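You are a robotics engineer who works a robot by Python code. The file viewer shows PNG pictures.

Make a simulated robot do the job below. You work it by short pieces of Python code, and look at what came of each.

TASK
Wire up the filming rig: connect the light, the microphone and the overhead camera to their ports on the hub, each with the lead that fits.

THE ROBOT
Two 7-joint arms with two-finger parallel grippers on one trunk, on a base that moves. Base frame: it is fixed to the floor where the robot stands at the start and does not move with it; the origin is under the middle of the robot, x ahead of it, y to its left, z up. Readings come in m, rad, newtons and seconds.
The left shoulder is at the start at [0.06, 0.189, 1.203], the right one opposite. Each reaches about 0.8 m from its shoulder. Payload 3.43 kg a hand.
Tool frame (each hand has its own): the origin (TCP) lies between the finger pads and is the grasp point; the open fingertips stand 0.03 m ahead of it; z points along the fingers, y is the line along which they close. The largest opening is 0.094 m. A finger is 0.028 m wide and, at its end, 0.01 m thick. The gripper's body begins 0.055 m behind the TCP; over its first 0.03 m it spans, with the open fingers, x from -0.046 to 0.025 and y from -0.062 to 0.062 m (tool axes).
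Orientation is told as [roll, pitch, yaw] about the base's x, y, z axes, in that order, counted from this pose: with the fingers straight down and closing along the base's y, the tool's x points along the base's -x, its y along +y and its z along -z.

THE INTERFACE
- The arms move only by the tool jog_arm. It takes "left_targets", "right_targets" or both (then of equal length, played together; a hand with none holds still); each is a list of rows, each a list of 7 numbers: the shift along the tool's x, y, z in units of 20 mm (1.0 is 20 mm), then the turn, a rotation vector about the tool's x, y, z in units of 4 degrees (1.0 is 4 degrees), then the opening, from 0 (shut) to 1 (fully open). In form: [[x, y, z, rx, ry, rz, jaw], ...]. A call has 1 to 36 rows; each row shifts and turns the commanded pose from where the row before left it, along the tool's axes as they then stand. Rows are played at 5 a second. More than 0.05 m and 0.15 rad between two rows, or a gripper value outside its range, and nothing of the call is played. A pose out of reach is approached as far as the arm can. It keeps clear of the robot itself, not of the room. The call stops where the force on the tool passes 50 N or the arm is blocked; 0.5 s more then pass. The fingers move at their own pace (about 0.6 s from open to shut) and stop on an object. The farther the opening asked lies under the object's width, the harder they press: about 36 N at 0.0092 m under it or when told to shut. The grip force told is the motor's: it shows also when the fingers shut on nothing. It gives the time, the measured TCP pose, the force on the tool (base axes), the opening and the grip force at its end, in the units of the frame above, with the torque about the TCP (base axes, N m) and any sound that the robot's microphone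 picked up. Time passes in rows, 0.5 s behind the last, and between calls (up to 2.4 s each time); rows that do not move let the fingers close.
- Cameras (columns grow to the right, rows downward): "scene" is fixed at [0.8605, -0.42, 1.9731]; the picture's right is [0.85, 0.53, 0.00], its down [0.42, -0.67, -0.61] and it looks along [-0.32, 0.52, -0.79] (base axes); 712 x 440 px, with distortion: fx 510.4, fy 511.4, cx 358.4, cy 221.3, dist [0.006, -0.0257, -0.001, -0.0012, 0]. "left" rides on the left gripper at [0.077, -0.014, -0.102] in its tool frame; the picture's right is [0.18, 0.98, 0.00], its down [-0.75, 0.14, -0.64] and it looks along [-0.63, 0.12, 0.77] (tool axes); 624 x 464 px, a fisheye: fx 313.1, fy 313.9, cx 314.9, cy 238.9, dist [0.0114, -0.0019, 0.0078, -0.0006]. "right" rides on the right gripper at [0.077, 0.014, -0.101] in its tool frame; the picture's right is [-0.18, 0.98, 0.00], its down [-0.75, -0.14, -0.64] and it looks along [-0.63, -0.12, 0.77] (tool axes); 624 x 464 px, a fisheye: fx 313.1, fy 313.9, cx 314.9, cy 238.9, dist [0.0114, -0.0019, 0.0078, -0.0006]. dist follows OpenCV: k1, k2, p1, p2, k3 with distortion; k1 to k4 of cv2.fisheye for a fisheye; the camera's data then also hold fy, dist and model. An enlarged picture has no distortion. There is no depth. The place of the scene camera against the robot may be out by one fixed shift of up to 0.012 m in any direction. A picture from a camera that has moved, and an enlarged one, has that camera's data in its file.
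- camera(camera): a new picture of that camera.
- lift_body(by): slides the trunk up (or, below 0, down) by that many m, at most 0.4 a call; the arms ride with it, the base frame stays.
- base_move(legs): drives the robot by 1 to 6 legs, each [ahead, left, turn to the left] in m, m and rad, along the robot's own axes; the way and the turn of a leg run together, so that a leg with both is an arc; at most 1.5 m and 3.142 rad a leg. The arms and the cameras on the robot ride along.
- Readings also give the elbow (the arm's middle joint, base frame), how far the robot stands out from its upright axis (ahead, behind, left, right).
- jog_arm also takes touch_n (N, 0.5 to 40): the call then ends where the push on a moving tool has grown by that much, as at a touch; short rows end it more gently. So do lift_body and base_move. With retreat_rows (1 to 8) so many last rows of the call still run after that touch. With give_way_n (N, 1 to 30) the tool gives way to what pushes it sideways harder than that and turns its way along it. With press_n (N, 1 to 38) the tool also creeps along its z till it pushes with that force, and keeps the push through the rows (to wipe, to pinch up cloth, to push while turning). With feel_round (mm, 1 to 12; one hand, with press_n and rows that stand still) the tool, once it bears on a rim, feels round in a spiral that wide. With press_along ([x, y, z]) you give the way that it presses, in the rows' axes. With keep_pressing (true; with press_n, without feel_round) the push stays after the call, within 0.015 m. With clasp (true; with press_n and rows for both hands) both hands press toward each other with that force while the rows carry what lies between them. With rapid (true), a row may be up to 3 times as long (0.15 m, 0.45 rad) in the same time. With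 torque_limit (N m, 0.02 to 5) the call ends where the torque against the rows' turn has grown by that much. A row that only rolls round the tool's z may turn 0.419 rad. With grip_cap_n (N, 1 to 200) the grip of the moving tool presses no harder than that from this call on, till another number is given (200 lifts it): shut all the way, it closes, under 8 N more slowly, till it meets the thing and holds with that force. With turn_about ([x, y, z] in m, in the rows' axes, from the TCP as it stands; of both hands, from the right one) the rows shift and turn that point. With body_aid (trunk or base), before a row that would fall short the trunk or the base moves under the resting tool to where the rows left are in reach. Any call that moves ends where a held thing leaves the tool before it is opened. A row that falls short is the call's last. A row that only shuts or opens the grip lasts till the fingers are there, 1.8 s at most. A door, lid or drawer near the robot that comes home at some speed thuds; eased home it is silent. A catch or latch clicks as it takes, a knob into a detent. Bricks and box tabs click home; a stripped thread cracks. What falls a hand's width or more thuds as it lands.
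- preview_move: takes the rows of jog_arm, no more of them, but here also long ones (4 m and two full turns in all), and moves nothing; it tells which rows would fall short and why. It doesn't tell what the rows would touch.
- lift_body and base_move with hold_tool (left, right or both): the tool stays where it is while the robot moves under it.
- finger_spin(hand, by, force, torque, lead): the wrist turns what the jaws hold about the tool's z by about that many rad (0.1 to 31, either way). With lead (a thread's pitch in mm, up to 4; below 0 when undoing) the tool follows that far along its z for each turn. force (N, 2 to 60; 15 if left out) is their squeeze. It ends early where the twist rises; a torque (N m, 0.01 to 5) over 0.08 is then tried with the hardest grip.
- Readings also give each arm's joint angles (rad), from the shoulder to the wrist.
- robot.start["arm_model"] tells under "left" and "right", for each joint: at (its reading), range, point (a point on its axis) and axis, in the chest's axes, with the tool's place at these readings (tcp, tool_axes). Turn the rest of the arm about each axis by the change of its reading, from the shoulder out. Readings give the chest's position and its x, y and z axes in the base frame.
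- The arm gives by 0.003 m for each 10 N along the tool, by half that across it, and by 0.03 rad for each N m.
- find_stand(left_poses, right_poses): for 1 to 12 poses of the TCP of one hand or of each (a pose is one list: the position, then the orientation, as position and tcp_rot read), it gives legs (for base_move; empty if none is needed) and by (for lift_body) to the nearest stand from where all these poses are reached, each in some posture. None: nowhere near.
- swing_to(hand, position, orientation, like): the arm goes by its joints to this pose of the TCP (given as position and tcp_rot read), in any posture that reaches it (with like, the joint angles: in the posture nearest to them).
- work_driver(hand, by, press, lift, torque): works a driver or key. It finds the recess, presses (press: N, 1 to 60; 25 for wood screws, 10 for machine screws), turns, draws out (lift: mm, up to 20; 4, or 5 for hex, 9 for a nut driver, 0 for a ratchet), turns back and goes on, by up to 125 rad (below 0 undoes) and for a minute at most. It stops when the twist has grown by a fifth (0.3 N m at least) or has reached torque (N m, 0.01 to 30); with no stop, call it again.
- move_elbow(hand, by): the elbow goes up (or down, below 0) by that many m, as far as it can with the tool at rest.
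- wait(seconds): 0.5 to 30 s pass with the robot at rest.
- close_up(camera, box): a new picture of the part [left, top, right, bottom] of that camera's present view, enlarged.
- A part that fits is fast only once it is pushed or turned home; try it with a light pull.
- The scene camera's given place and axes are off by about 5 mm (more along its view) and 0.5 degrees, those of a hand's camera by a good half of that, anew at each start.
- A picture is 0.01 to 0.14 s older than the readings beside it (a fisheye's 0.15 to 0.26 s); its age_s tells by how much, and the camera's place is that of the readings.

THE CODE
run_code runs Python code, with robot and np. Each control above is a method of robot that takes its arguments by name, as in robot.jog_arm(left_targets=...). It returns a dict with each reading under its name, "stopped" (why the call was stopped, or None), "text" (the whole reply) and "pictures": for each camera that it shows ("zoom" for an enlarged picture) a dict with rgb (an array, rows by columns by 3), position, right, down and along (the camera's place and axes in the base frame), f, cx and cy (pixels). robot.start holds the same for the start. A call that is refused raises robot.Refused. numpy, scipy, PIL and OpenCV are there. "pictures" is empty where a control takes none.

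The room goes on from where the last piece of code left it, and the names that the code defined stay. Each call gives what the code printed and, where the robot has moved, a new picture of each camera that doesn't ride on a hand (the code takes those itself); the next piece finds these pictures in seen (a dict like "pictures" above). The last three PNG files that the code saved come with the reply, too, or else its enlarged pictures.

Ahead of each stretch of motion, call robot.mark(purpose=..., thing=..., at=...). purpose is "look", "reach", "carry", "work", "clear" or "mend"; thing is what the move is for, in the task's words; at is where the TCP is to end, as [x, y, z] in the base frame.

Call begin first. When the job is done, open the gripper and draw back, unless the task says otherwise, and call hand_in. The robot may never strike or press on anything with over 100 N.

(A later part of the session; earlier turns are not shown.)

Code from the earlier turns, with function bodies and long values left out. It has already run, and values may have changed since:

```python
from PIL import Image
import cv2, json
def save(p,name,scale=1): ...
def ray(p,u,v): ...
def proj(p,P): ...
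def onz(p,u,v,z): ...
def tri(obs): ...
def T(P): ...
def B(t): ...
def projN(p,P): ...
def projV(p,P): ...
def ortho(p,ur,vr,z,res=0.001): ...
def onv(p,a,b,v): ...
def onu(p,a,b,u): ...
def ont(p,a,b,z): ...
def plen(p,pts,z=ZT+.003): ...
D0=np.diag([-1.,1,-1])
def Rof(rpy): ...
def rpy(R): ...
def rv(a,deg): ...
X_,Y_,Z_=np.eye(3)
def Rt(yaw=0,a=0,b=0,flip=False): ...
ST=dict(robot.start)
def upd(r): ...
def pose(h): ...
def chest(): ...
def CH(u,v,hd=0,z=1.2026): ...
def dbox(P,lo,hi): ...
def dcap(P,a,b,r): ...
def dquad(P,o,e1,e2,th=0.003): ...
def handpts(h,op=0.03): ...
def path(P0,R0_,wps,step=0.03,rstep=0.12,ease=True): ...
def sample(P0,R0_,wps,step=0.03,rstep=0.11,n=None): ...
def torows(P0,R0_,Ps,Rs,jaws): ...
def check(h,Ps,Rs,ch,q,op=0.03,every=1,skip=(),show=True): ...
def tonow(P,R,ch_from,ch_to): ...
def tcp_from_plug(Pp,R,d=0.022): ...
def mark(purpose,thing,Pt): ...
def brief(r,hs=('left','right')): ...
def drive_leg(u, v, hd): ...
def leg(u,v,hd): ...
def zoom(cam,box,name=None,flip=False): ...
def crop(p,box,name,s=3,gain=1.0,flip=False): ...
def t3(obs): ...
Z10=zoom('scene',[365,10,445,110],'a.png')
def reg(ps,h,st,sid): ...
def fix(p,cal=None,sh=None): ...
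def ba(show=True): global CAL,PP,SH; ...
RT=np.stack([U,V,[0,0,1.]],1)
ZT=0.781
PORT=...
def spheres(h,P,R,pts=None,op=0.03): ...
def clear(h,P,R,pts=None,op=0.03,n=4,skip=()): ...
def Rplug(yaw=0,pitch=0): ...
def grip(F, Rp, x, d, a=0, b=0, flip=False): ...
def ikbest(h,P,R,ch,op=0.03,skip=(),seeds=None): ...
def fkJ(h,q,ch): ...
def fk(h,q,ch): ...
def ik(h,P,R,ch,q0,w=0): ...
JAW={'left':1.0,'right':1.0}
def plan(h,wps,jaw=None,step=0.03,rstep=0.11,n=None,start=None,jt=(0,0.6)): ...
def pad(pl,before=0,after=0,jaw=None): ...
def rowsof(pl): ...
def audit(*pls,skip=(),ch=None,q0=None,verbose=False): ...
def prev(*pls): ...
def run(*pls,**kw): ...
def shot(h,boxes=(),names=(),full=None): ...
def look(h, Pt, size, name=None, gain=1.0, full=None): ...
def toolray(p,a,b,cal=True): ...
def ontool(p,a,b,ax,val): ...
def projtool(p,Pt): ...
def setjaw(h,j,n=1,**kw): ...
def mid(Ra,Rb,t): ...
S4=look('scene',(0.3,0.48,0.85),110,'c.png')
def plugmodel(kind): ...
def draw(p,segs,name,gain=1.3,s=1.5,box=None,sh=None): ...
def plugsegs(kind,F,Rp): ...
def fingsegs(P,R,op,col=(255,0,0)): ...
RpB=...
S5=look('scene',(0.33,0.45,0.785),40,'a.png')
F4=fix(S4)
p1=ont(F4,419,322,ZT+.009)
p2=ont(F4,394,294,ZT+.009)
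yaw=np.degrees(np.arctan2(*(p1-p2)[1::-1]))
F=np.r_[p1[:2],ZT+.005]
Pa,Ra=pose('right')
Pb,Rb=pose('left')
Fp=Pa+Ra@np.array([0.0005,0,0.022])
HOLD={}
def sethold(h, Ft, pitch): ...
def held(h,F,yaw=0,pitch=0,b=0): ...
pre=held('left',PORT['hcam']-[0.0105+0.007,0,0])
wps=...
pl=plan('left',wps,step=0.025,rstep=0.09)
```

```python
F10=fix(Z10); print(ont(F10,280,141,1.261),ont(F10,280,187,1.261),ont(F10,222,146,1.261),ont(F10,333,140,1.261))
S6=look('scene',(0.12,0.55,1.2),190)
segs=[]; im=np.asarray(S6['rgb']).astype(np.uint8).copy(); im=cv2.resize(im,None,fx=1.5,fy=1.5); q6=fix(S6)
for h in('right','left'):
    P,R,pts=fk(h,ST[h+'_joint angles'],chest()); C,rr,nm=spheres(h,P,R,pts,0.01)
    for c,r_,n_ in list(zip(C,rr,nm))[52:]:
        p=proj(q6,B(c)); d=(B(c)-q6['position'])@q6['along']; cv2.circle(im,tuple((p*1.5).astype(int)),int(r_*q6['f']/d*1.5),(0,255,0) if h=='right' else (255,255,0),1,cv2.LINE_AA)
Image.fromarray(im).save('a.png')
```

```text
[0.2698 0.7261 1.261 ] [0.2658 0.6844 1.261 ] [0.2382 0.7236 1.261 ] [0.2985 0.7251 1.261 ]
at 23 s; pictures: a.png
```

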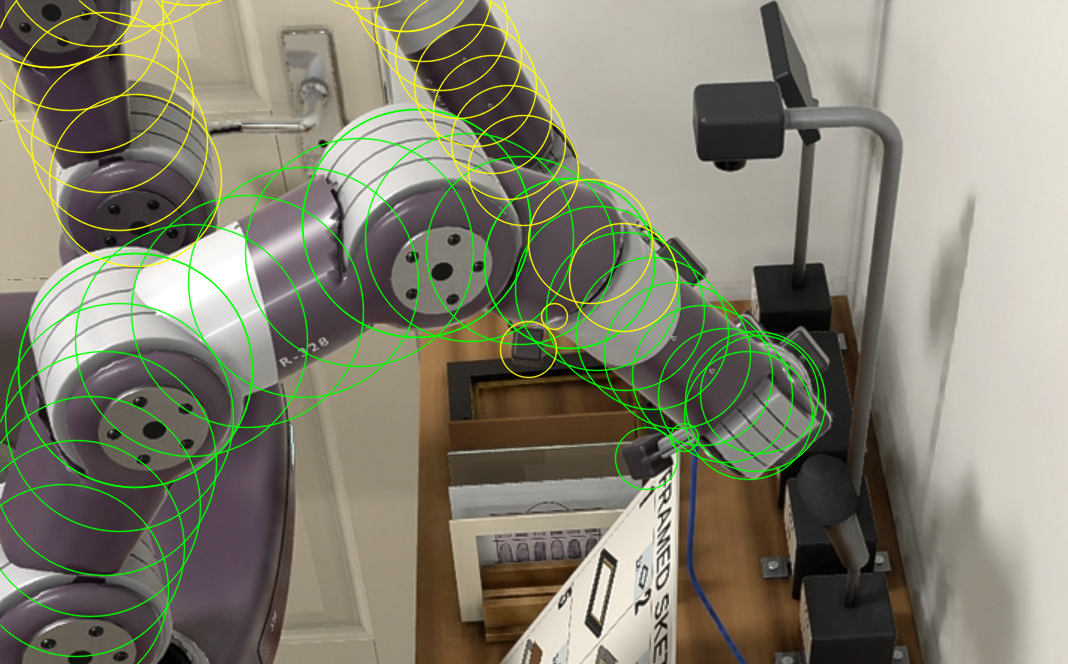

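```python
Pa,Ra=pose('right')
Rret=Ra@rv(Y_,14); Pret=Pa-Ra[:,2]*0.085+np.array([0.01,0,0.005])
P1=Pa-Ra[:,0]*0.0015
pr=plan('right',[(Pa-Ra[:,2]*0.035-Ra[:,0]*0.003,Ra),(Pret,Rret)],start=(P1,Ra),n=6)
pr['P0']=Pa; pr['Ps']=np.r_[[P1,P1],pr['Ps']]; pr['Rs']=np.r_[[Ra,Ra],pr['Rs']]; pr['J']=np.array([0.36]*8)
audit(pr); 
cam=Pret+Rret@np.array([0.077,0.014,-0.101]); d=Rret.T@(PORT['hcam']-cam); print(Pret,cam,d/np.linalg.norm(d),np.degrees(np.arctan2(-d[0],d[2])))
ch=CH(-0.209,0.6,0,1.211); print(ikbest('right',Pret,Rret,ch,seeds=[pr['q']]))
prev(pr)
```

```text
right rows 8 ikerr 0.0101 dq 0.64 j6 0.80..0.93 end q [-0.17  0.74 -0.22  1.82  1.03  0.93 -1.18] [(0.047, 'board', 'cam', 0), (0.047, 'mic', 'fing', 0), (0.071, 'supp', 'cam', 0), (0.09, 'camhead', 'body', 0)]
[0.2835 0.5516 1.1426] [0.216  0.4536 1.1893] [-0.18   -0.1577  0.9709] 10.50525522007074
[]
preview: right hand would fall short: row 7, 8 (row 7: joint 6 at its end (1 is at the shoulder); short by 0.004 m and 0.017 rad; another posture of the arm reaches the last pose; with body_aid the robot looks for a place from which the rows are in reach)
at 23 s; pictures: scene
```

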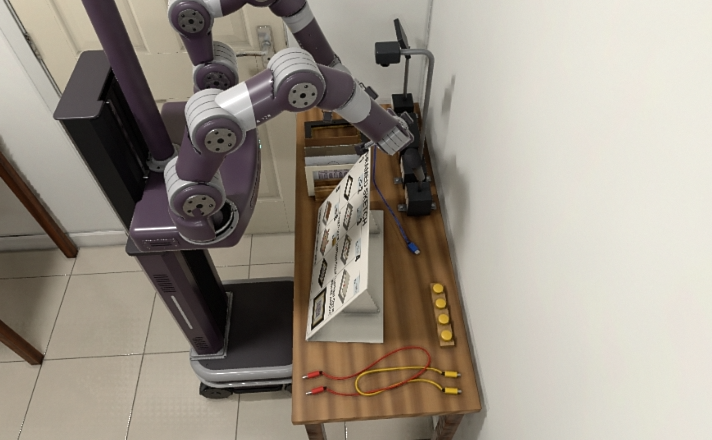

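```python
res=[]
for yaw in(20,35,50,65):
  for al in(5,15,25,35):
    for be in(0,-10,-20,-30):
      P=np.array([0.285,0.535,1.125]); R=Rt(yaw,al,be); cam=P+R@np.array([0.077,0.014,-0.101]); d=R.T@(PORT['hcam']-cam); ang=np.degrees(np.arctan2(-d[0],d[2])); lat=np.degrees(np.arctan2(d[1],np.hypot(d[0],d[2])))
      if not 8<ang<27: continue
      x=[ikbest('right',P,R,CH(-0.209,cv,0,1.211),seeds=[ST['right_joint angles']]) for cv in(0.525,0.6)]
      if x[0] and x[1]: res.append((max(x[0][0][1][5],x[1][0][1][5]),yaw,al,be,round(ang),round(lat),cam,x[1][0]))
for x in sorted(res,key=lambda x:x[0])[:8]: print(x)
```

```text
(np.float64(0.29), 35, 35, 0, 8, 22, array([0.1778, 0.4771, 1.1636]), ([(0.075, 'board', 'fing'), (0.098, 'mic', 'fing'), (0.106, 'supp', 'fing')], array([-0.16,  0.14,  0.48,  1.82,  1.08,  0.29, -1.44])))
(np.float64(0.35), 20, 25, 0, 10, 28, array([0.1745, 0.5097, 1.184 ]), ([(0.076, 'board', 'fing'), (0.096, 'mic', 'fing'), (0.098, 'camhead', 'body')], array([-0.26,  0.4 ,  0.02,  1.98,  0.13,  0.3 , -0.2 ])))
(np.float64(0.4), 35, 25, 0, 16, 22, array([0.1848, 0.482 , 1.184 ]), ([(0.072, 'board', 'fing'), (0.098, 'mic', 'fing'), (0.102, 'supp', 'fing')], array([-0.2 ,  0.3 ,  0.24,  1.83,  0.45,  0.4 , -0.79])))
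(np.float64(0.5), 50, 35, 0, 12, 15, array([0.1965, 0.4513, 1.1636]), ([(0.072, 'board', 'fing'), (0.101, 'mic', 'fing'), (0.102, 'supp', 'fing')], array([-0.09,  0.17,  0.52,  1.71,  1.01,  0.5 , -1.63])))
(np.float64(0.55), 50, 25, 0, 19, 14, array([0.202 , 0.4578, 1.184 ]), ([(0.069, 'board', 'fing'), (0.098, 'supp', 'fing'), (0.101, 'mic', 'fing')], array([-0.15,  0.28,  0.35,  1.71,  0.57,  0.55, -1.18])))
(np.float64(0.58), 35, 25, -10, 13, 15, array([0.1908, 0.4734, 1.1855]), ([(0.073, 'board', 'fing'), (0.101, 'mic', 'fing'), (0.104, 'supp', 'fing')], array([-0.12,  0.31,  0.32,  1.72,  0.66,  0.58, -0.97])))
(np.float64(0.64), 20, 15, 0, 17, 27, array([0.1858, 0.5138, 1.2026]), ([(0.072, 'board', 'fing'), (0.092, 'camhead', 'body'), (0.095, 'mic', 'fing')], array([-0.27,  0.42,  0.1 ,  1.77,  0.04,  0.59, -0.11])))
(np.float64(0.65), 20, 15, -10, 15, 20, array([0.1904, 0.5009, 1.2039]), ([(0.074, 'board', 'fing'), (0.098, 'mic', 'fing'), (0.102, 'supp', 'fing')], array([-0.18,  0.41,  0.17,  1.71,  0.35,  0.65, -0.4 ])))
at 23 s; pictures: none, as the robot has not moved
```

```python
Pret=np.array([0.295,0.535,1.125]); Rret=Rt(50,25,0)
pr=plan('right',[(Pa-Ra[:,2]*0.028-Ra[:,0]*0.003,Ra),(Pa-Ra[:,2]*0.055-Ra[:,0]*0.003,mid(Ra,Rret,0.3)),(Pret,Rret)],start=(P1,Ra),step=0.025)
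pr['P0']=Pa; pr['Ps']=np.r_[[P1,P1],pr['Ps']]; pr['Rs']=np.r_[[Ra,Ra],pr['Rs']]; pr['J']=np.array([0.4]*len(pr['Ps']))
hold=pad(plan('left',[pose('left')],n=1),after=len(pr['Ps'])-1)
audit(hold,pr)
if prev(pr):
    mark('clear','blue camera lead, passed to the left hand',Pret)
    r=run(pr)
    D6=look('left',Fp-RpB[:,0]*0.008,130,'a.png',1.4)
    D7=look('right',Fp-RpB[:,0]*0.008,70,'b.png',1.4,full='c.png')
```

```text
left rows 12 ikerr 0.0000 dq 0.01 j6 0.78..0.78 end q [ 0.14 -0.1   1.16  1.7   2.06  0.78 -1.98] [(0.038, 'board', 'fing', 0), (0.053, 'camhead', 'body', 0), (0.062, 'mic', 'fing', 0), (0.1, 'campost', 'wrist', 0)]
right rows 12 ikerr 0.0001 dq 0.16 j6 0.52..0.83 end q [-0.33  0.38  0.29  1.61  0.46  0.52 -0.91] [(0.045, 'mic', 'fing', 0), (0.047, 'board', 'cam', 0), (0.071, 'supp', 'cam', 0), (0.09, 'camhead', 'body', 0)]
arm-arm (np.float64(0.03), 'body', 'body', 1)
preview: every row is in reach
t 26.3 stopped None
right [0.2949 0.5332 1.126 ] F [-0.1427 -0.883   0.1   ] op 0.0379 grip 0.1 q [-0.326, 0.339, 0.353, 1.587, 0.457, 0.525, -0.908]
chest [-0.2092  0.5252  1.2114] hd -0.07
["right joints allow a turn about the tool's z of: [3.84, -2.094]"]
 err [-0.0001 -0.0018  0.001 ] [ 0.09 -0.21 -0.02]
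at 26 s; pictures: scene, a.png, c.png, b.png
```

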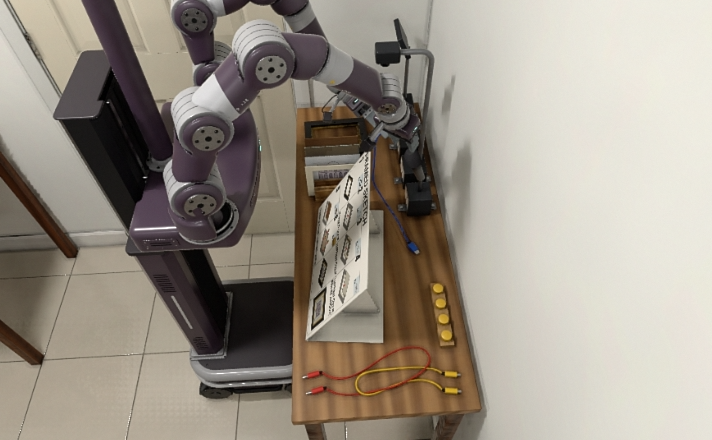

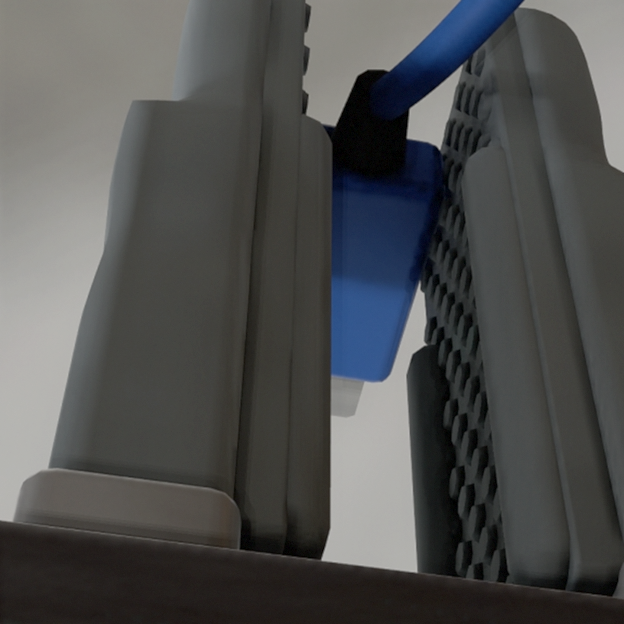

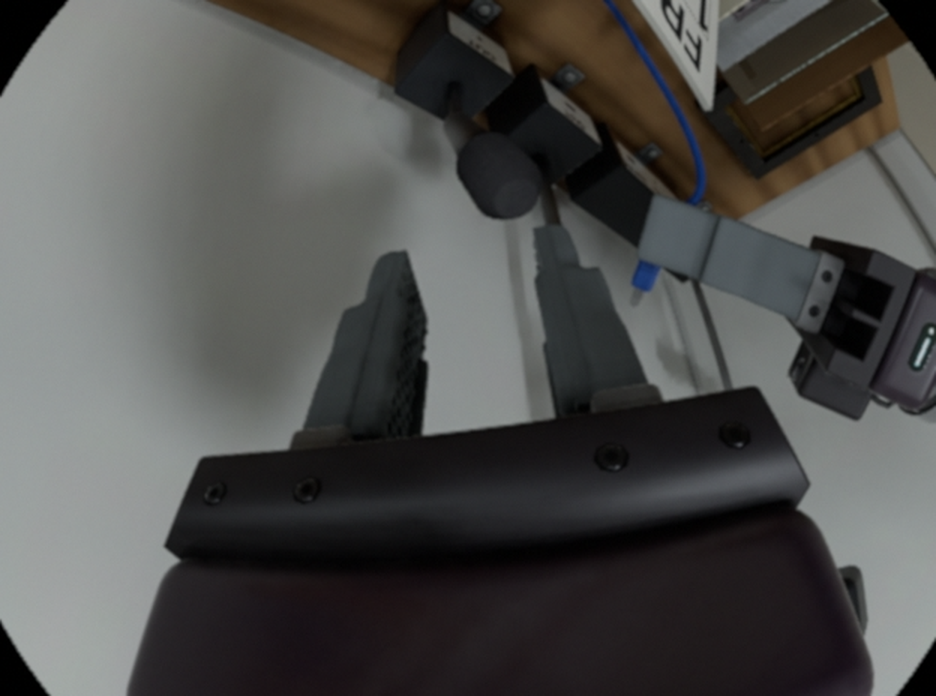

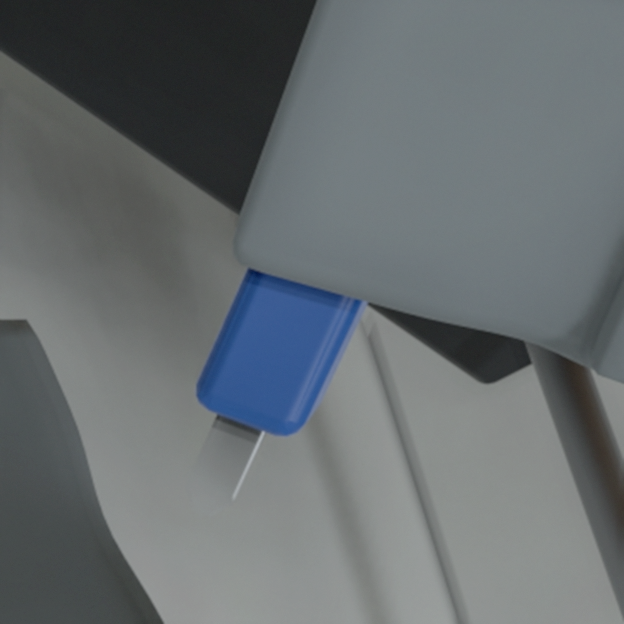

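```python
def heldpose(h):
    P,R=pose(h); Ft,al=HOLD[h]; return P+R@Ft, R@D0@rv(Y_,al)
Pb,Rb=pose('left'); F,Rp=heldpose('left')
draw(D7,plugsegs('blue',F,Rp)+fingsegs(Pb,Rb,0.0157)+fingsegs(Pb,Rb,0.0157+0.018,(255,255,0)),'a.png')
def inframe(p,a,b,P,R,ax,val):
    o,d=ray(fix(p),a,b); o=R.T@(T(o)-P); d=R.T@(RT.T@d); return o+d*(val-o[ax])/d[ax]
print('finger corner/edge',[inframe(D7,a,b,Pb,Rb,1,-0.0135) for a,b in[(236,250),(315,0),(250,268),(520,340)]])
print('body side',[inframe(D7,a,b,Pb,Rb,1,-0.0075) for a,b in[(247,272),(198,392),(350,300),(288,432)]])
print('blade',[inframe(D7,a,b,Pb,Rb,1,-0.006) for a,b in[(218,416),(262,432),(233,497)]])
```

```text
finger corner/edge [array([-0.0142, -0.0135,  0.0286]), array([ 0.0062, -0.0135,  0.0295]), array([-0.0153, -0.0135,  0.027 ]), array([-0.015 , -0.0135,  0.0051])]
body side [array([-0.0164, -0.0075,  0.0276]), array([-0.0275, -0.0075,  0.028 ]), array([-0.0163, -0.0075,  0.0188]), array([-0.0285, -0.0075,  0.0197])]
blade [array([-0.0293, -0.006 ,  0.0258]), array([-0.0295, -0.006 ,  0.0218]), array([-0.0358, -0.006 ,  0.0221])]
at 26 s; pictures: a.png
```

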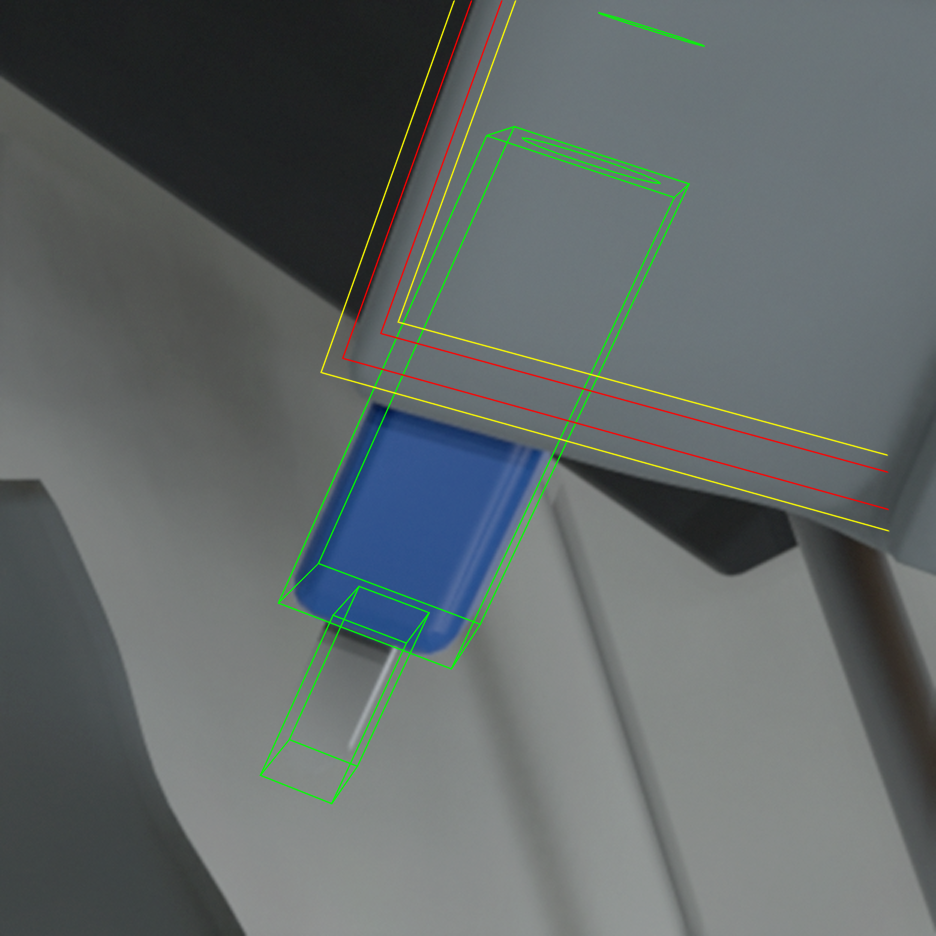

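```python
mark('carry','blue camera lead, first plug, to the hub CAMERA port',pre[0])
r=upd(robot.base_move(legs=[leg(-0.209,0.598,0)],hold_tool='both')); brief(r)
pl=plan('left',wps,step=0.025,rstep=0.09); audit(pl,skip=('table','boxes'))
if not r['stopped'] and prev(pl):
    r=run(pl)
    Pt=PORT['hcam']-[0.008,0,0]
    E1=look('left',Pt,90,'a.png',1.4); E2=look('right',Pt,50,'b.png',1.5); E3=look('scene',Pt,26,'c.png',1.2)
```

```text
t 28.6 stopped None
left [0.2539 0.6415 1.0696] F [-0.1851  0.2564 -0.6   ] op 0.0157 grip 36.2 q [-0.133, -0.115, 1.171, 1.702, 2.384, 0.703, -2.072]
right [0.295  0.5334 1.1265] F [-0.4089 -0.5681  0.1   ] op 0.0379 grip 0.0 q [-0.148, 0.264, 0.405, 1.637, 0.555, 0.565, -1.161]
chest [-0.2087  0.5978  1.2115] hd 0.02
left rows 16 ikerr 0.0001 dq 0.24 j6 0.26..0.76 end q [ 0.06  1.03  0.31  1.48  0.02  0.26 -0.07] [(0.02, 'rack', 'cam', 15), (0.027, 'camhead', 'fore', 15), (0.041, 'board', 'fing', 0), (0.044, 'frame', 'fing', 15)]
preview: every row is in reach
t 32.3 stopped None
left [0.281  0.81   0.8471] F [-0.0031 -0.8602  0.1   ] op 0.0157 grip 36.3 q [0.058, 1.005, 0.342, 1.468, 0.021, 0.255, -0.075]
chest [-0.2089  0.5976  1.2116] hd 0.02
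["left joints allow a turn about the tool's z of: [2.967, -2.967]"]
 err [ 0.0002 -0.0003 -0.0005] [-0.06 -0.07  0.12]
at 32 s; pictures: scene, a.png, b.png, c.png
```

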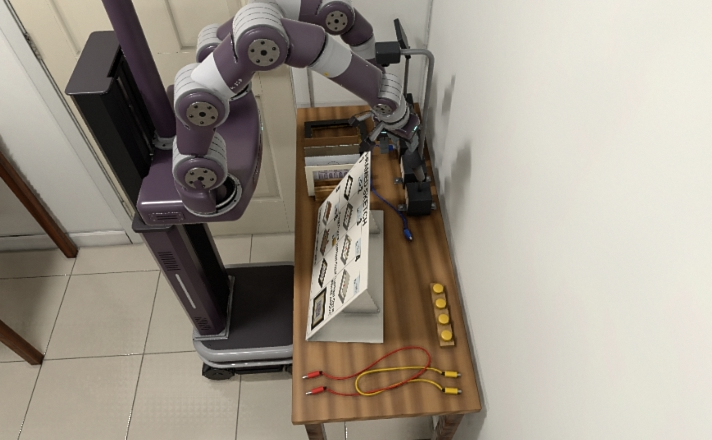

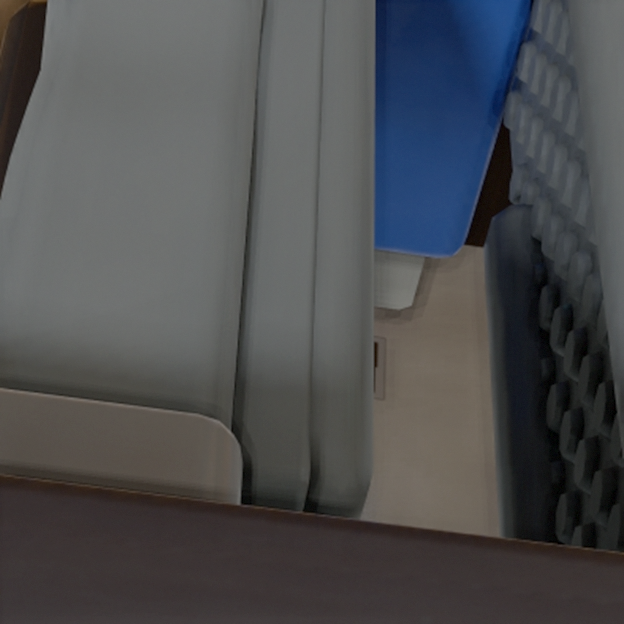

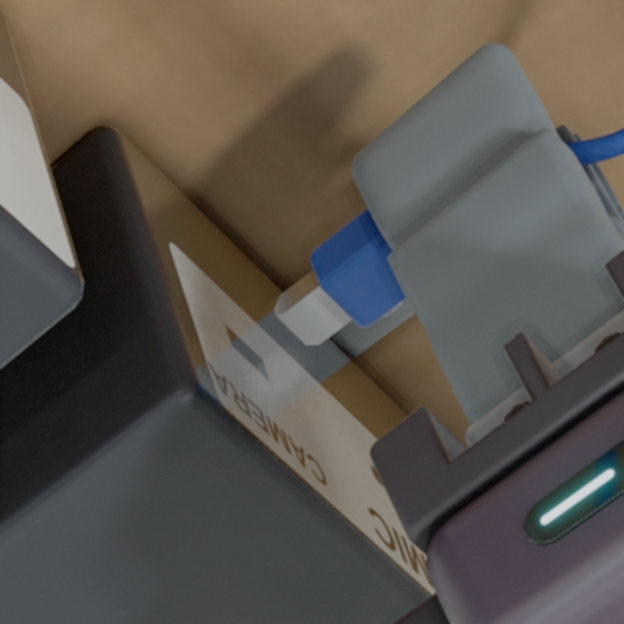

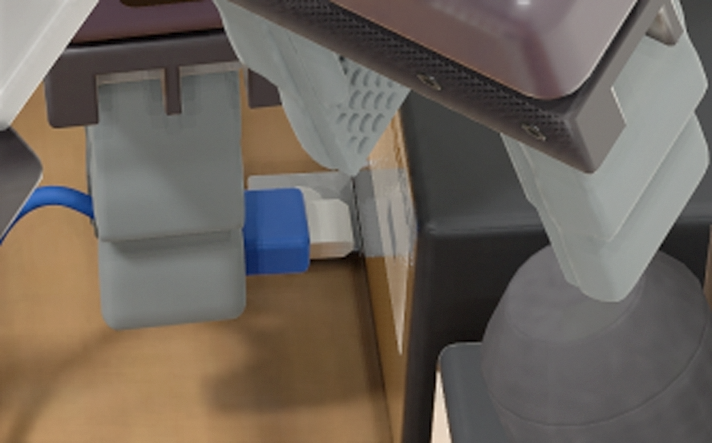

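```python
def portsegs(k,col=(255,0,255)):
    c=PORT[k]
    if 'cam' in k: P=[c+[0,a*0.0066,b*0.00275] for a,b in((1,1),(1,-1),(-1,-1),(-1,1),(1,1))]
    else: r=0.0022 if 'mic' in k else 0.0032; P=[c+[0,r*np.cos(t),r*np.sin(t)] for t in np.linspace(0,2*np.pi,17)]
    return [(a,b,col) for a,b in zip(P[:-1],P[1:])]
F,Rp=heldpose('left'); print(F,Rp)
segs=plugsegs('blue',F,Rp)+portsegs('hcam')
draw(E1,segs,'a.png',1.5,3,(280,180,520,440)); draw(E2,segs,'b.png',1.6,4,(190,190,420,410)); draw(E3,segs,'c.png',1.2,3,(200,120,440,330))
```

```text
[0.3114 0.8101 0.8257] [[ 1.     -0.0021 -0.0012]
 [ 0.0021  1.      0.001 ]
 [ 0.0012 -0.001   1.    ]]
at 32 s; pictures: a.png, b.png, c.png
```

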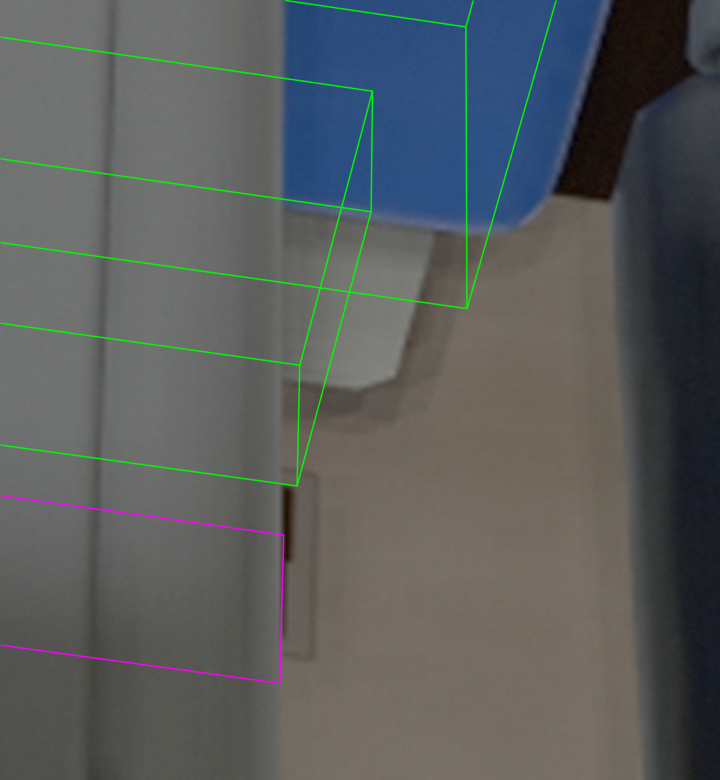

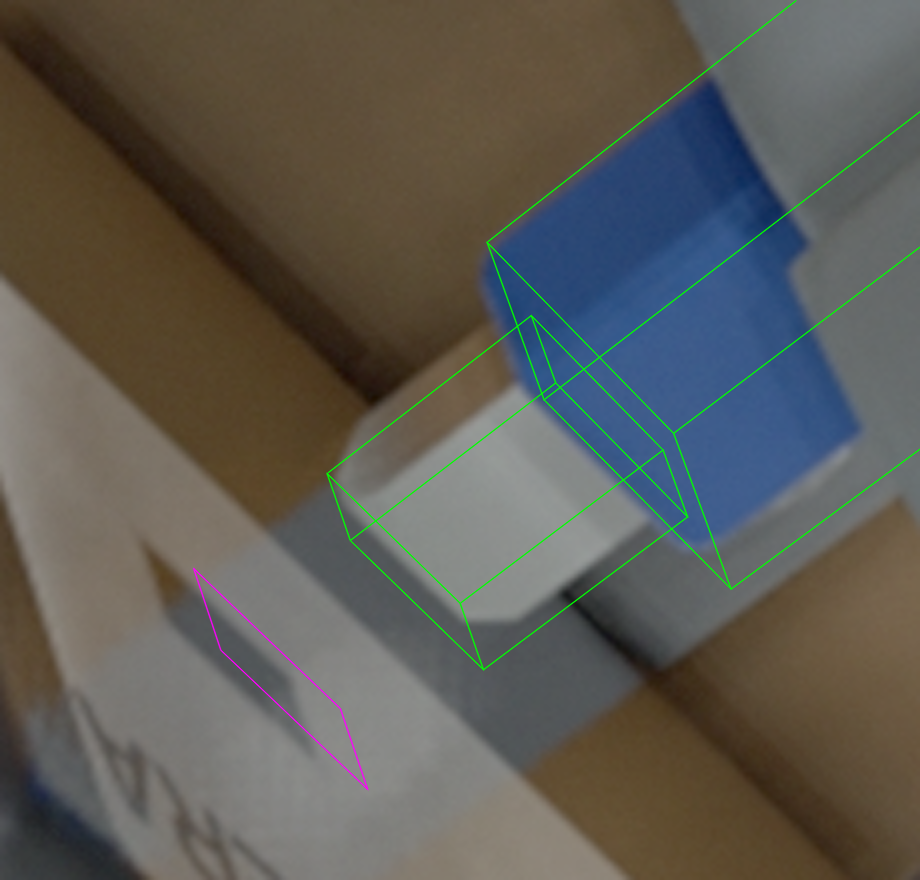

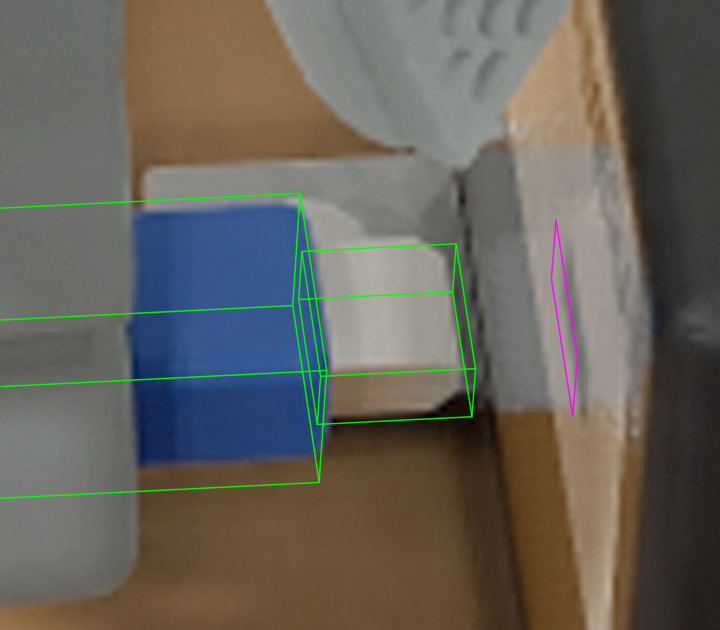

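```python
def slide(h,lat,dist,first=0.003,n=5,**kw):
    P,R=pose(h); lat=np.array([0,lat[0],lat[1]]); us=np.r_[first*0.6,np.linspace(first,dist,n)]
    Ps=np.array([P+lat+[u,0,0] for u in us]); pl=dict(h=h,P0=P,R0=R,Ps=Ps,Rs=np.array([R]*len(Ps)),J=np.array([JAW[h]]*len(Ps)))
    r=run(pl,**kw); print('moved',pose(h)[0]-P,'front',heldpose(h)[0],'torque',RT.T@np.array(r[h+'_torque'])); return r
mark('work','blue camera lead into the hub CAMERA port',held('left',PORT['hcam'])[0])
r=slide('left',(-0.0018,0.0),0.0185,touch_n=8)
Pt=PORT['hcam']-[0.004,0,0]
E4=look('left',Pt,90,'a.png',1.4); E5=look('right',Pt,50,'b.png',1.5); E6=look('scene',Pt,26,'c.png',1.2)
```

```text
t 34.3 stopped stopped in row 6 (left hand): the force on the tool changed by as much as was asked; the commanded pose now lies on the row's line, as far along as the tool got
left [0.2941 0.8091 0.8472] F [-1.9443 -0.8184 -0.2   ] op 0.0157 grip 35.9 q [0.051, 1.04, 0.314, 1.412, 0.019, 0.314, -0.066]
chest [-0.2094  0.5976  1.2116] hd 0.01
["left joints allow a turn about the tool's z of: [2.967, -2.967]", "stopped in row 6 (left hand): the force on the tool changed by as much as was asked; the commanded pose now lies on the row's line, as far along as the tool got"]
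 err [-0.0054  0.0009  0.0001] [-0.17  0.57  0.05]
moved [ 0.0131 -0.0009  0.0001] front [0.3243 0.8091 0.8255] torque [0.0071 0.0441 0.01  ]
at 34 s; pictures: scene, a.png, b.png, c.png
```

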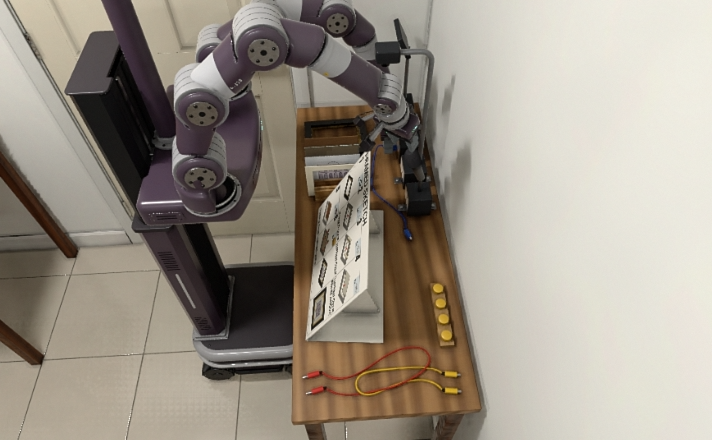

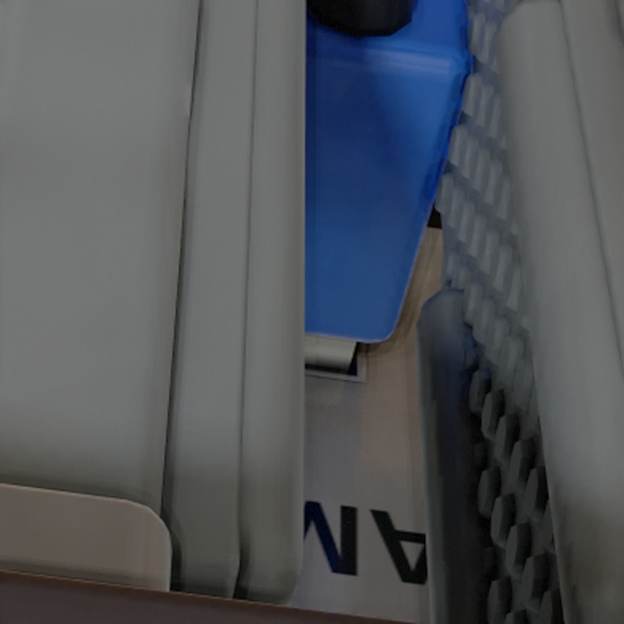

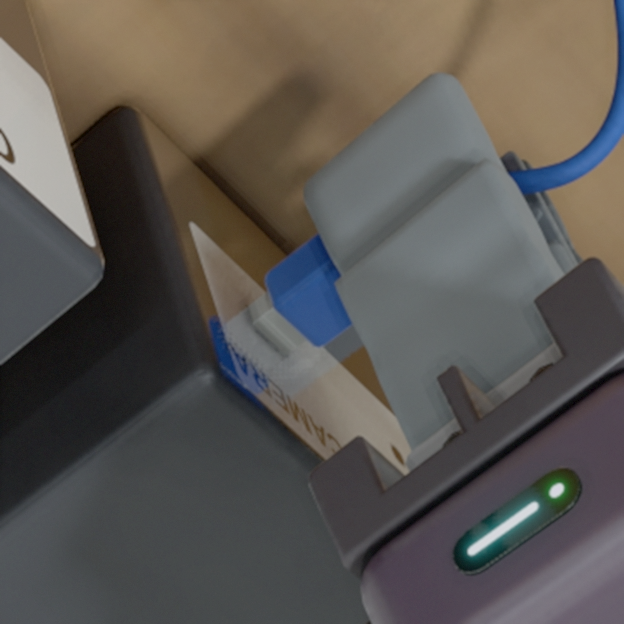

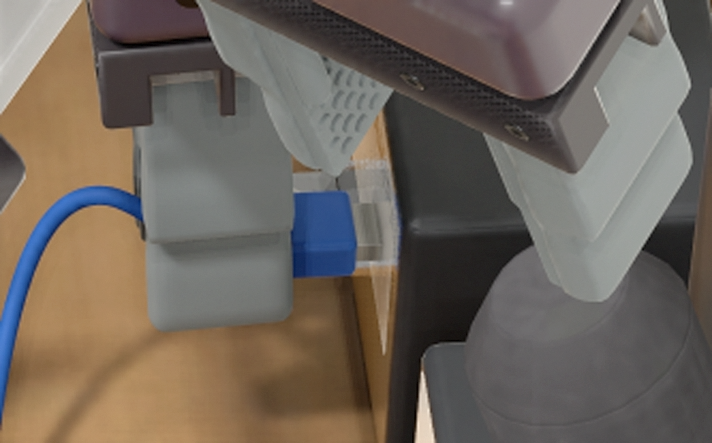

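```python
def press(h,f,n=6,**kw):
    P,R=pose(h); d=R.T@np.array([1.,0,0])
    r=upd(robot.jog_arm(**{h+'_targets':[[0,0,0,0,0,0,JAW[h]]]*n},press_n=f,press_along=[float(x) for x in d],**kw)); brief(r,[h])
    print('moved',pose(h)[0]-P,'front',heldpose(h)[0],'torque',RT.T@np.array(r[h+'_torque'])); return r
r=press('left',22,6)
E4=look('left',Pt,90,'a.png',1.4); E5=look('right',Pt,50,'b.png',1.5); E6=look('scene',Pt,26,'c.png',1.2)
```

```text
t 35.7 stopped None
left [0.2999 0.8085 0.8479] F [-20.8109  -0.6693   3.5   ] op 0.0157 grip 35.8 q [0.051, 1.073, 0.291, 1.363, 0.017, 0.368, -0.065]
chest [-0.2124  0.5976  1.2113] hd 0.03
["left joints allow a turn about the tool's z of: [2.967, -2.967]", 'heard: snap']
moved [ 0.0058 -0.0006  0.0007] front [0.3299 0.8084 0.8258] torque [-0.0095  0.2779  0.02  ]
at 36 s; pictures: scene, a.png, b.png, c.png
```

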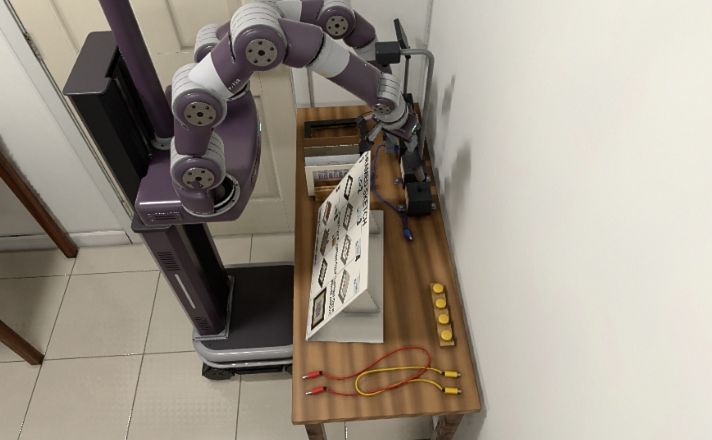

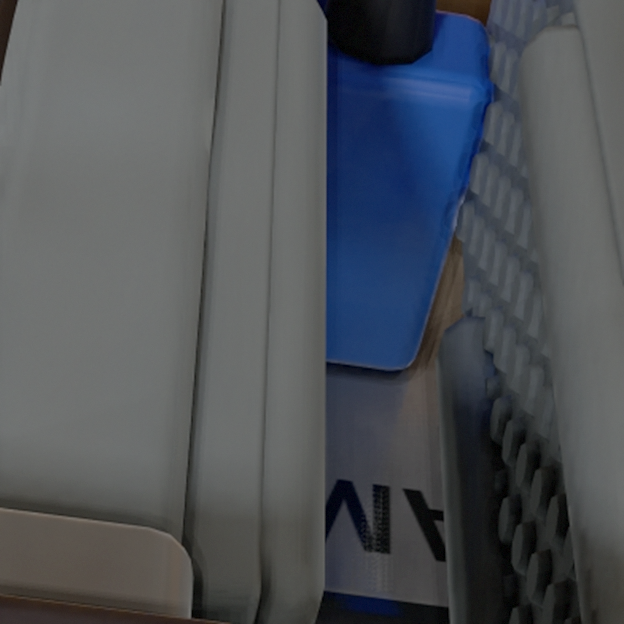

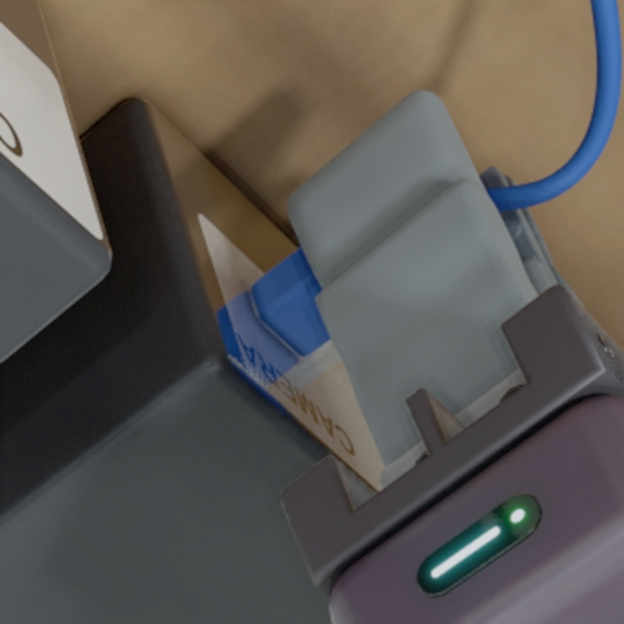

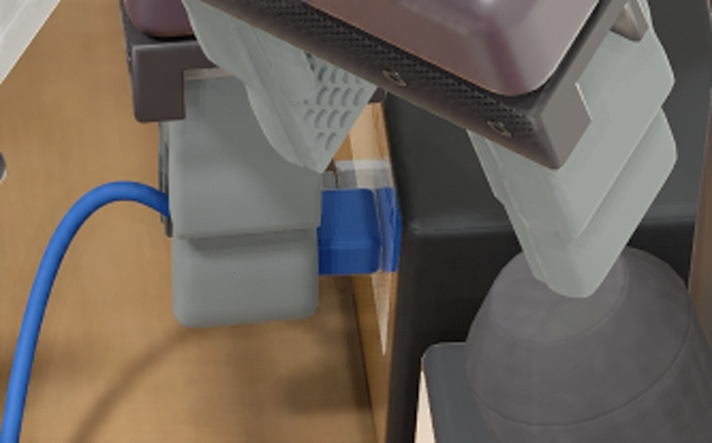

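```python
r=upd(robot.wait(seconds=0.5)); brief(r,['left']); print(heldpose('left')[0])
```

```text
t 36.3 stopped None
left [0.2999 0.8085 0.8479] F [-21.4473   0.1584   5.    ] op 0.0157 grip 35.9 q [0.051, 1.073, 0.29, 1.363, 0.017, 0.37, -0.065]
chest [-0.2124  0.5976  1.2112] hd 0.02
[0.3299 0.8084 0.8258]
at 36 s; pictures: scene
```

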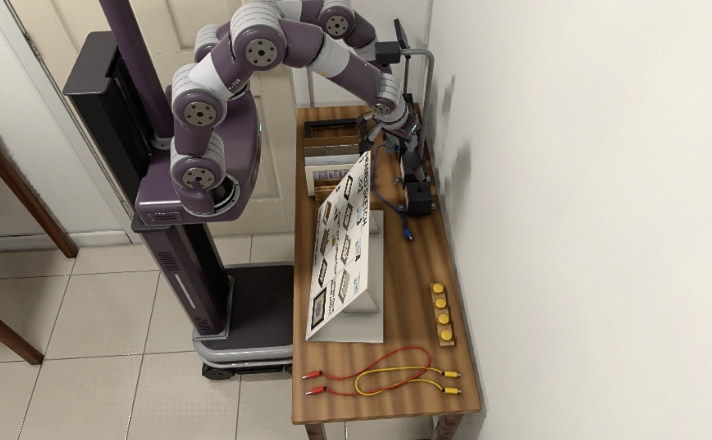

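```python
def nudge(h,d,n=2,still=0,**kw):
    P,R=pose(h); s=[float(x) for x in R.T@np.array(d,float)/0.02/n]
    r=upd(robot.jog_arm(**{h+'_targets':[s+[0,0,0,JAW[h]]]*n+[[0,0,0,0,0,0,JAW[h]]]*still},**kw)); brief(r,[h]); print('moved',pose(h)[0]-P,'front',heldpose(h)[0]); return r
r=nudge('left',(-0.0045,0,0),2,2)
```

```text
t 37.1 stopped None
left [0.2997 0.8083 0.8476] F [-13.6923   0.4909   2.1   ] op 0.0157 grip 36.1 q [0.047, 1.061, 0.3, 1.379, 0.0, 0.346, -0.045]
chest [-0.2097  0.5985  1.2106] hd 0.02
["left joints allow a turn about the tool's z of: [2.967, -2.967]"]
moved [-0.0003 -0.0002 -0.0003] front [0.3298 0.8085 0.8257]
at 37 s; pictures: scene
```

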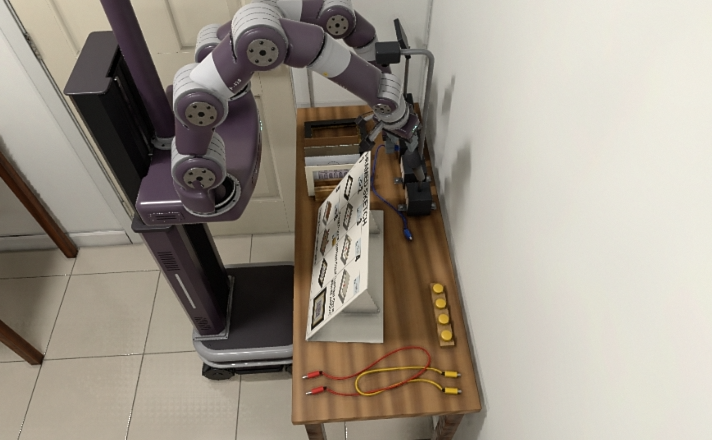

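```python
r=nudge('left',(-0.008,0,0),8,0,touch_n=15.5)
```

```text
t 38.9 stopped None
left [0.2997 0.8074 0.8473] F [2.652  0.4322 0.    ] op 0.0157 grip 35.9 q [0.047, 1.042, 0.314, 1.401, 0.0, 0.309, -0.042]
chest [-0.2075  0.5987  1.211 ] hd 0.01
["left joints allow a turn about the tool's z of: [2.967, -2.967]"]
moved [-0.     -0.0009 -0.0003] front [0.3301 0.8076 0.8259]
at 39 s; pictures: scene
```

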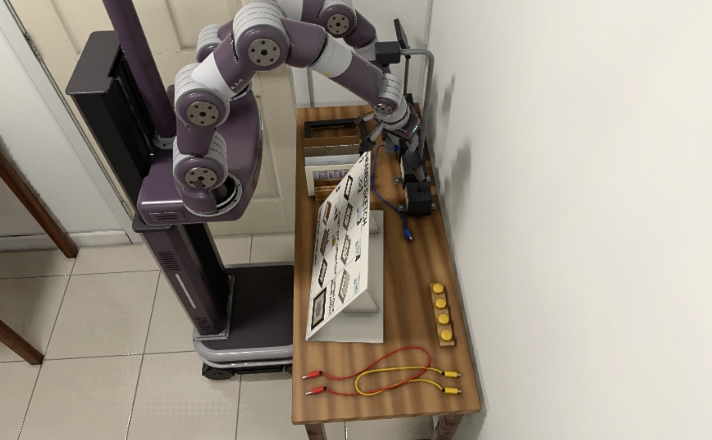

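```python
PLUGGED={'hcam':heldpose('left')[0]}
S7=look('scene',(0.31,0.5,0.785),40,'a.png'); S8=look('scene',(0.3,0.62,0.80),110,'b.png',1.2)
E7=look('right',(0.30,0.68,0.82),150,'c.png',1.5)
```

```text
at 39 s; pictures: a.png, b.png, c.png
```

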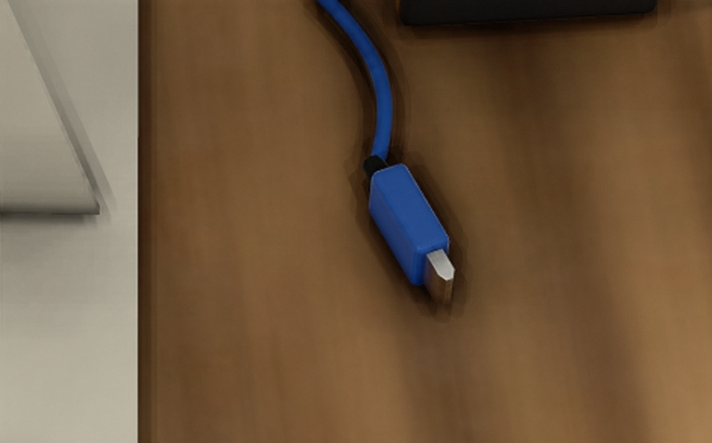

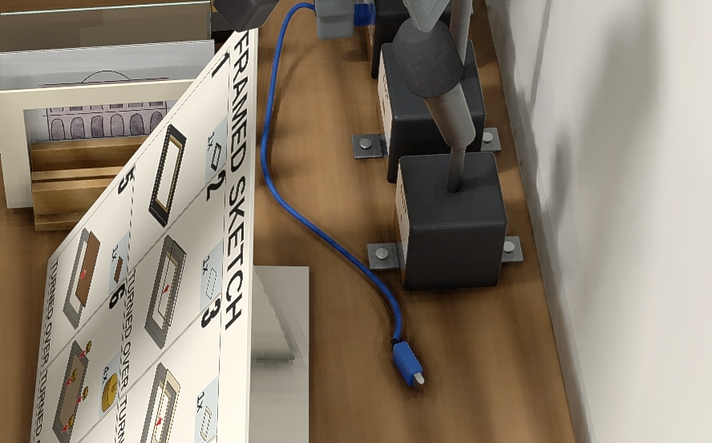

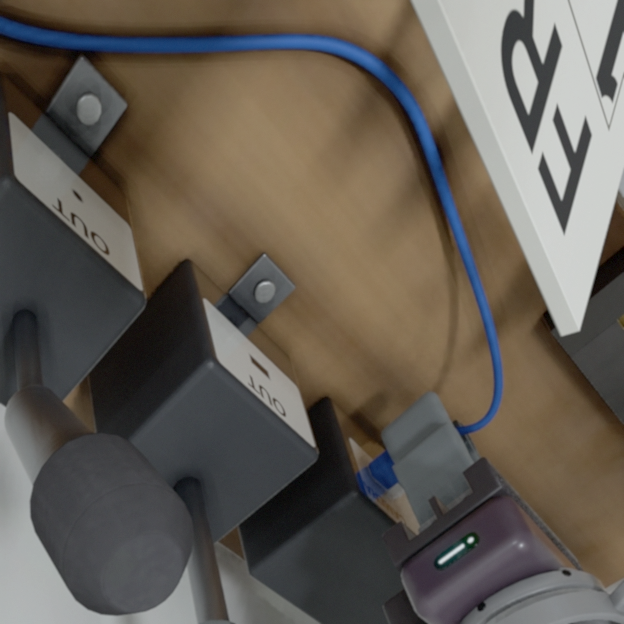

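```python
F7=fix(S7); p1=ont(F7,434,249,0.798); p2=ont(F7,389,169,0.798); yaw=np.degrees(np.arctan2(*(p1-p2)[1::-1])); print(p1,p2,yaw,np.linalg.norm(p1-p2))
Fb=np.r_[p1[:2],0.7897]; g=grip(Fb,Rplug(yaw),0.003,0.0235); pre=(g[0]+[0,0,0.045],g[1])
P0,R0_=pose('right')
pr=plan('right',[((0.305,0.50,1.09),Rt(10,8)),((0.31,0.475,1.02),Rt(-42,0)),((0.318,0.478,0.94),Rt(-62,0)),pre],jaw=0.33,step=0.03,rstep=0.12)
HF=np.array([0.292,0.635,1.075]); HR=Rplug(18,35); b=grip(HF,HR,-0.027,0.022,4,45)
Pl,Rl=pose('left'); n=len(pr['Ps'])
wait_l=(np.array([0.215,0.745,1.05]),b[1])
pl=plan('left',[(Pl+[-0.004,0.002,0.04],Rl),(np.array([0.265,0.795,0.95]),mid(Rl,b[1],0.45)),wait_l],n=n-2); pl['J'][:]=0.36; JAW['left']=0.36; pl=pad(pl,before=2); pl['J'][8:]=0.45; JAW['left']=0
audit(pl,pr,skip=('table',)); prev(pl,pr)
```

```text
[0.3282 0.4812 0.798 ] [0.3198 0.5073 0.798 ] -72.03672835182184 0.027410367101001955
left rows 22 ikerr 0.0001 dq 0.27 j6 0.23..0.83 end q [ 0.28 -0.28  1.4   1.68  1.95  0.83 -2.  ] [(0.012, 'boxes', 'fing', 0), (0.02, 'rack', 'cam', 0), (0.022, 'camhead', 'fore', 0), (0.06, 'frame', 'fing', 0)]
right rows 22 ikerr 0.0000 dq 0.20 j6 0.56..0.77 end q [-0.14  1.12  0.31  1.13  0.    0.59  1.4 ] [(-0.001, 'mic', 'cam', 21), (0.042, 'board', 'body', 16), (0.051, 'supp', 'body', 21), (0.056, 'wall', 'body', 21)]
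arm-arm (np.float64(0.149), 'fing', 'cam', 19)
preview: every row is in reach
at 39 s; pictures: scene
```

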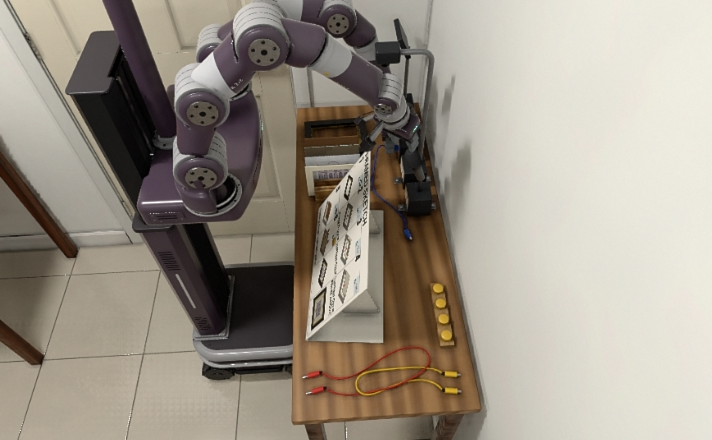

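```python
pre=(g[0]+[-0.004,-0.022,0.032],Rt(-62))
pr=plan('right',[((0.305,0.495,1.09),Rt(10,8)),((0.315,0.455,1.02),Rt(-38,0)),((0.322,0.45,0.93),Rt(-52,0)),pre],jaw=0.33,step=0.03,rstep=0.12,n=22)
audit(pl,pr,skip=('table',)); ok=prev(pl,pr)
p2=plan('right',[g],start=pre,n=5); p2['J'][:]=0.33; audit(p2,q0={'right':pr['q']},skip=('table',),verbose=True)
```

```text
left rows 22 ikerr 0.0001 dq 0.27 j6 0.23..0.83 end q [ 0.28 -0.28  1.4   1.68  1.95  0.83 -2.  ] [(0.012, 'boxes', 'fing', 0), (0.02, 'rack', 'cam', 0), (0.022, 'camhead', 'fore', 0), (0.06, 'frame', 'fing', 0)]
right rows 22 ikerr 0.0000 dq 0.19 j6 0.55..0.77 end q [-0.1   1.13  0.33  1.13  0.    0.55  1.18] [(0.032, 'mic', 'cam', 21), (0.043, 'board', 'cam', 17), (0.054, 'supp', 'cam', 17), (0.061, 'wall', 'body', 20)]
arm-arm (np.float64(0.174), 'fing', 'cam', 19)
preview: every row is in reach
0 [0.326 0.459 0.841] [-0.1   1.14  0.32  1.12  0.    0.55  1.21] 0.000 [(0.03, 'mic', 'cam'), (0.057, 'board', 'fore')]
1 [0.327 0.464 0.834] [-0.11  1.17  0.32  1.1   0.    0.55  1.26] 0.000 [(0.026, 'mic', 'cam'), (0.053, 'board', 'fore')]
2 [0.328 0.47  0.825] [-0.13  1.21  0.31  1.07  0.    0.55  1.32] 0.000 [(0.023, 'mic', 'cam'), (0.048, 'board', 'fore')]
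3 [0.329 0.476 0.817] [-0.14  1.24  0.3   1.04  0.    0.56  1.37] 0.000 [(0.019, 'mic', 'cam'), (0.045, 'board', 'fore')]
4 [0.329 0.478 0.813] [-0.14  1.25  0.3   1.03  0.    0.56  1.4 ] 0.000 [(0.016, 'mic', 'cam'), (0.043, 'board', 'fore')]
right rows 5 ikerr 0.0001 dq 0.06 j6 0.55..0.56 end q [-0.14  1.25  0.3   1.03  0.    0.56  1.4 ] [(0.016, 'mic', 'cam', 4), (0.043, 'board', 'fore', 4), (0.045, 'supp', 'body', 4), (0.047, 'boxes', 'cam', 4)]
at 39 s; pictures: scene
```

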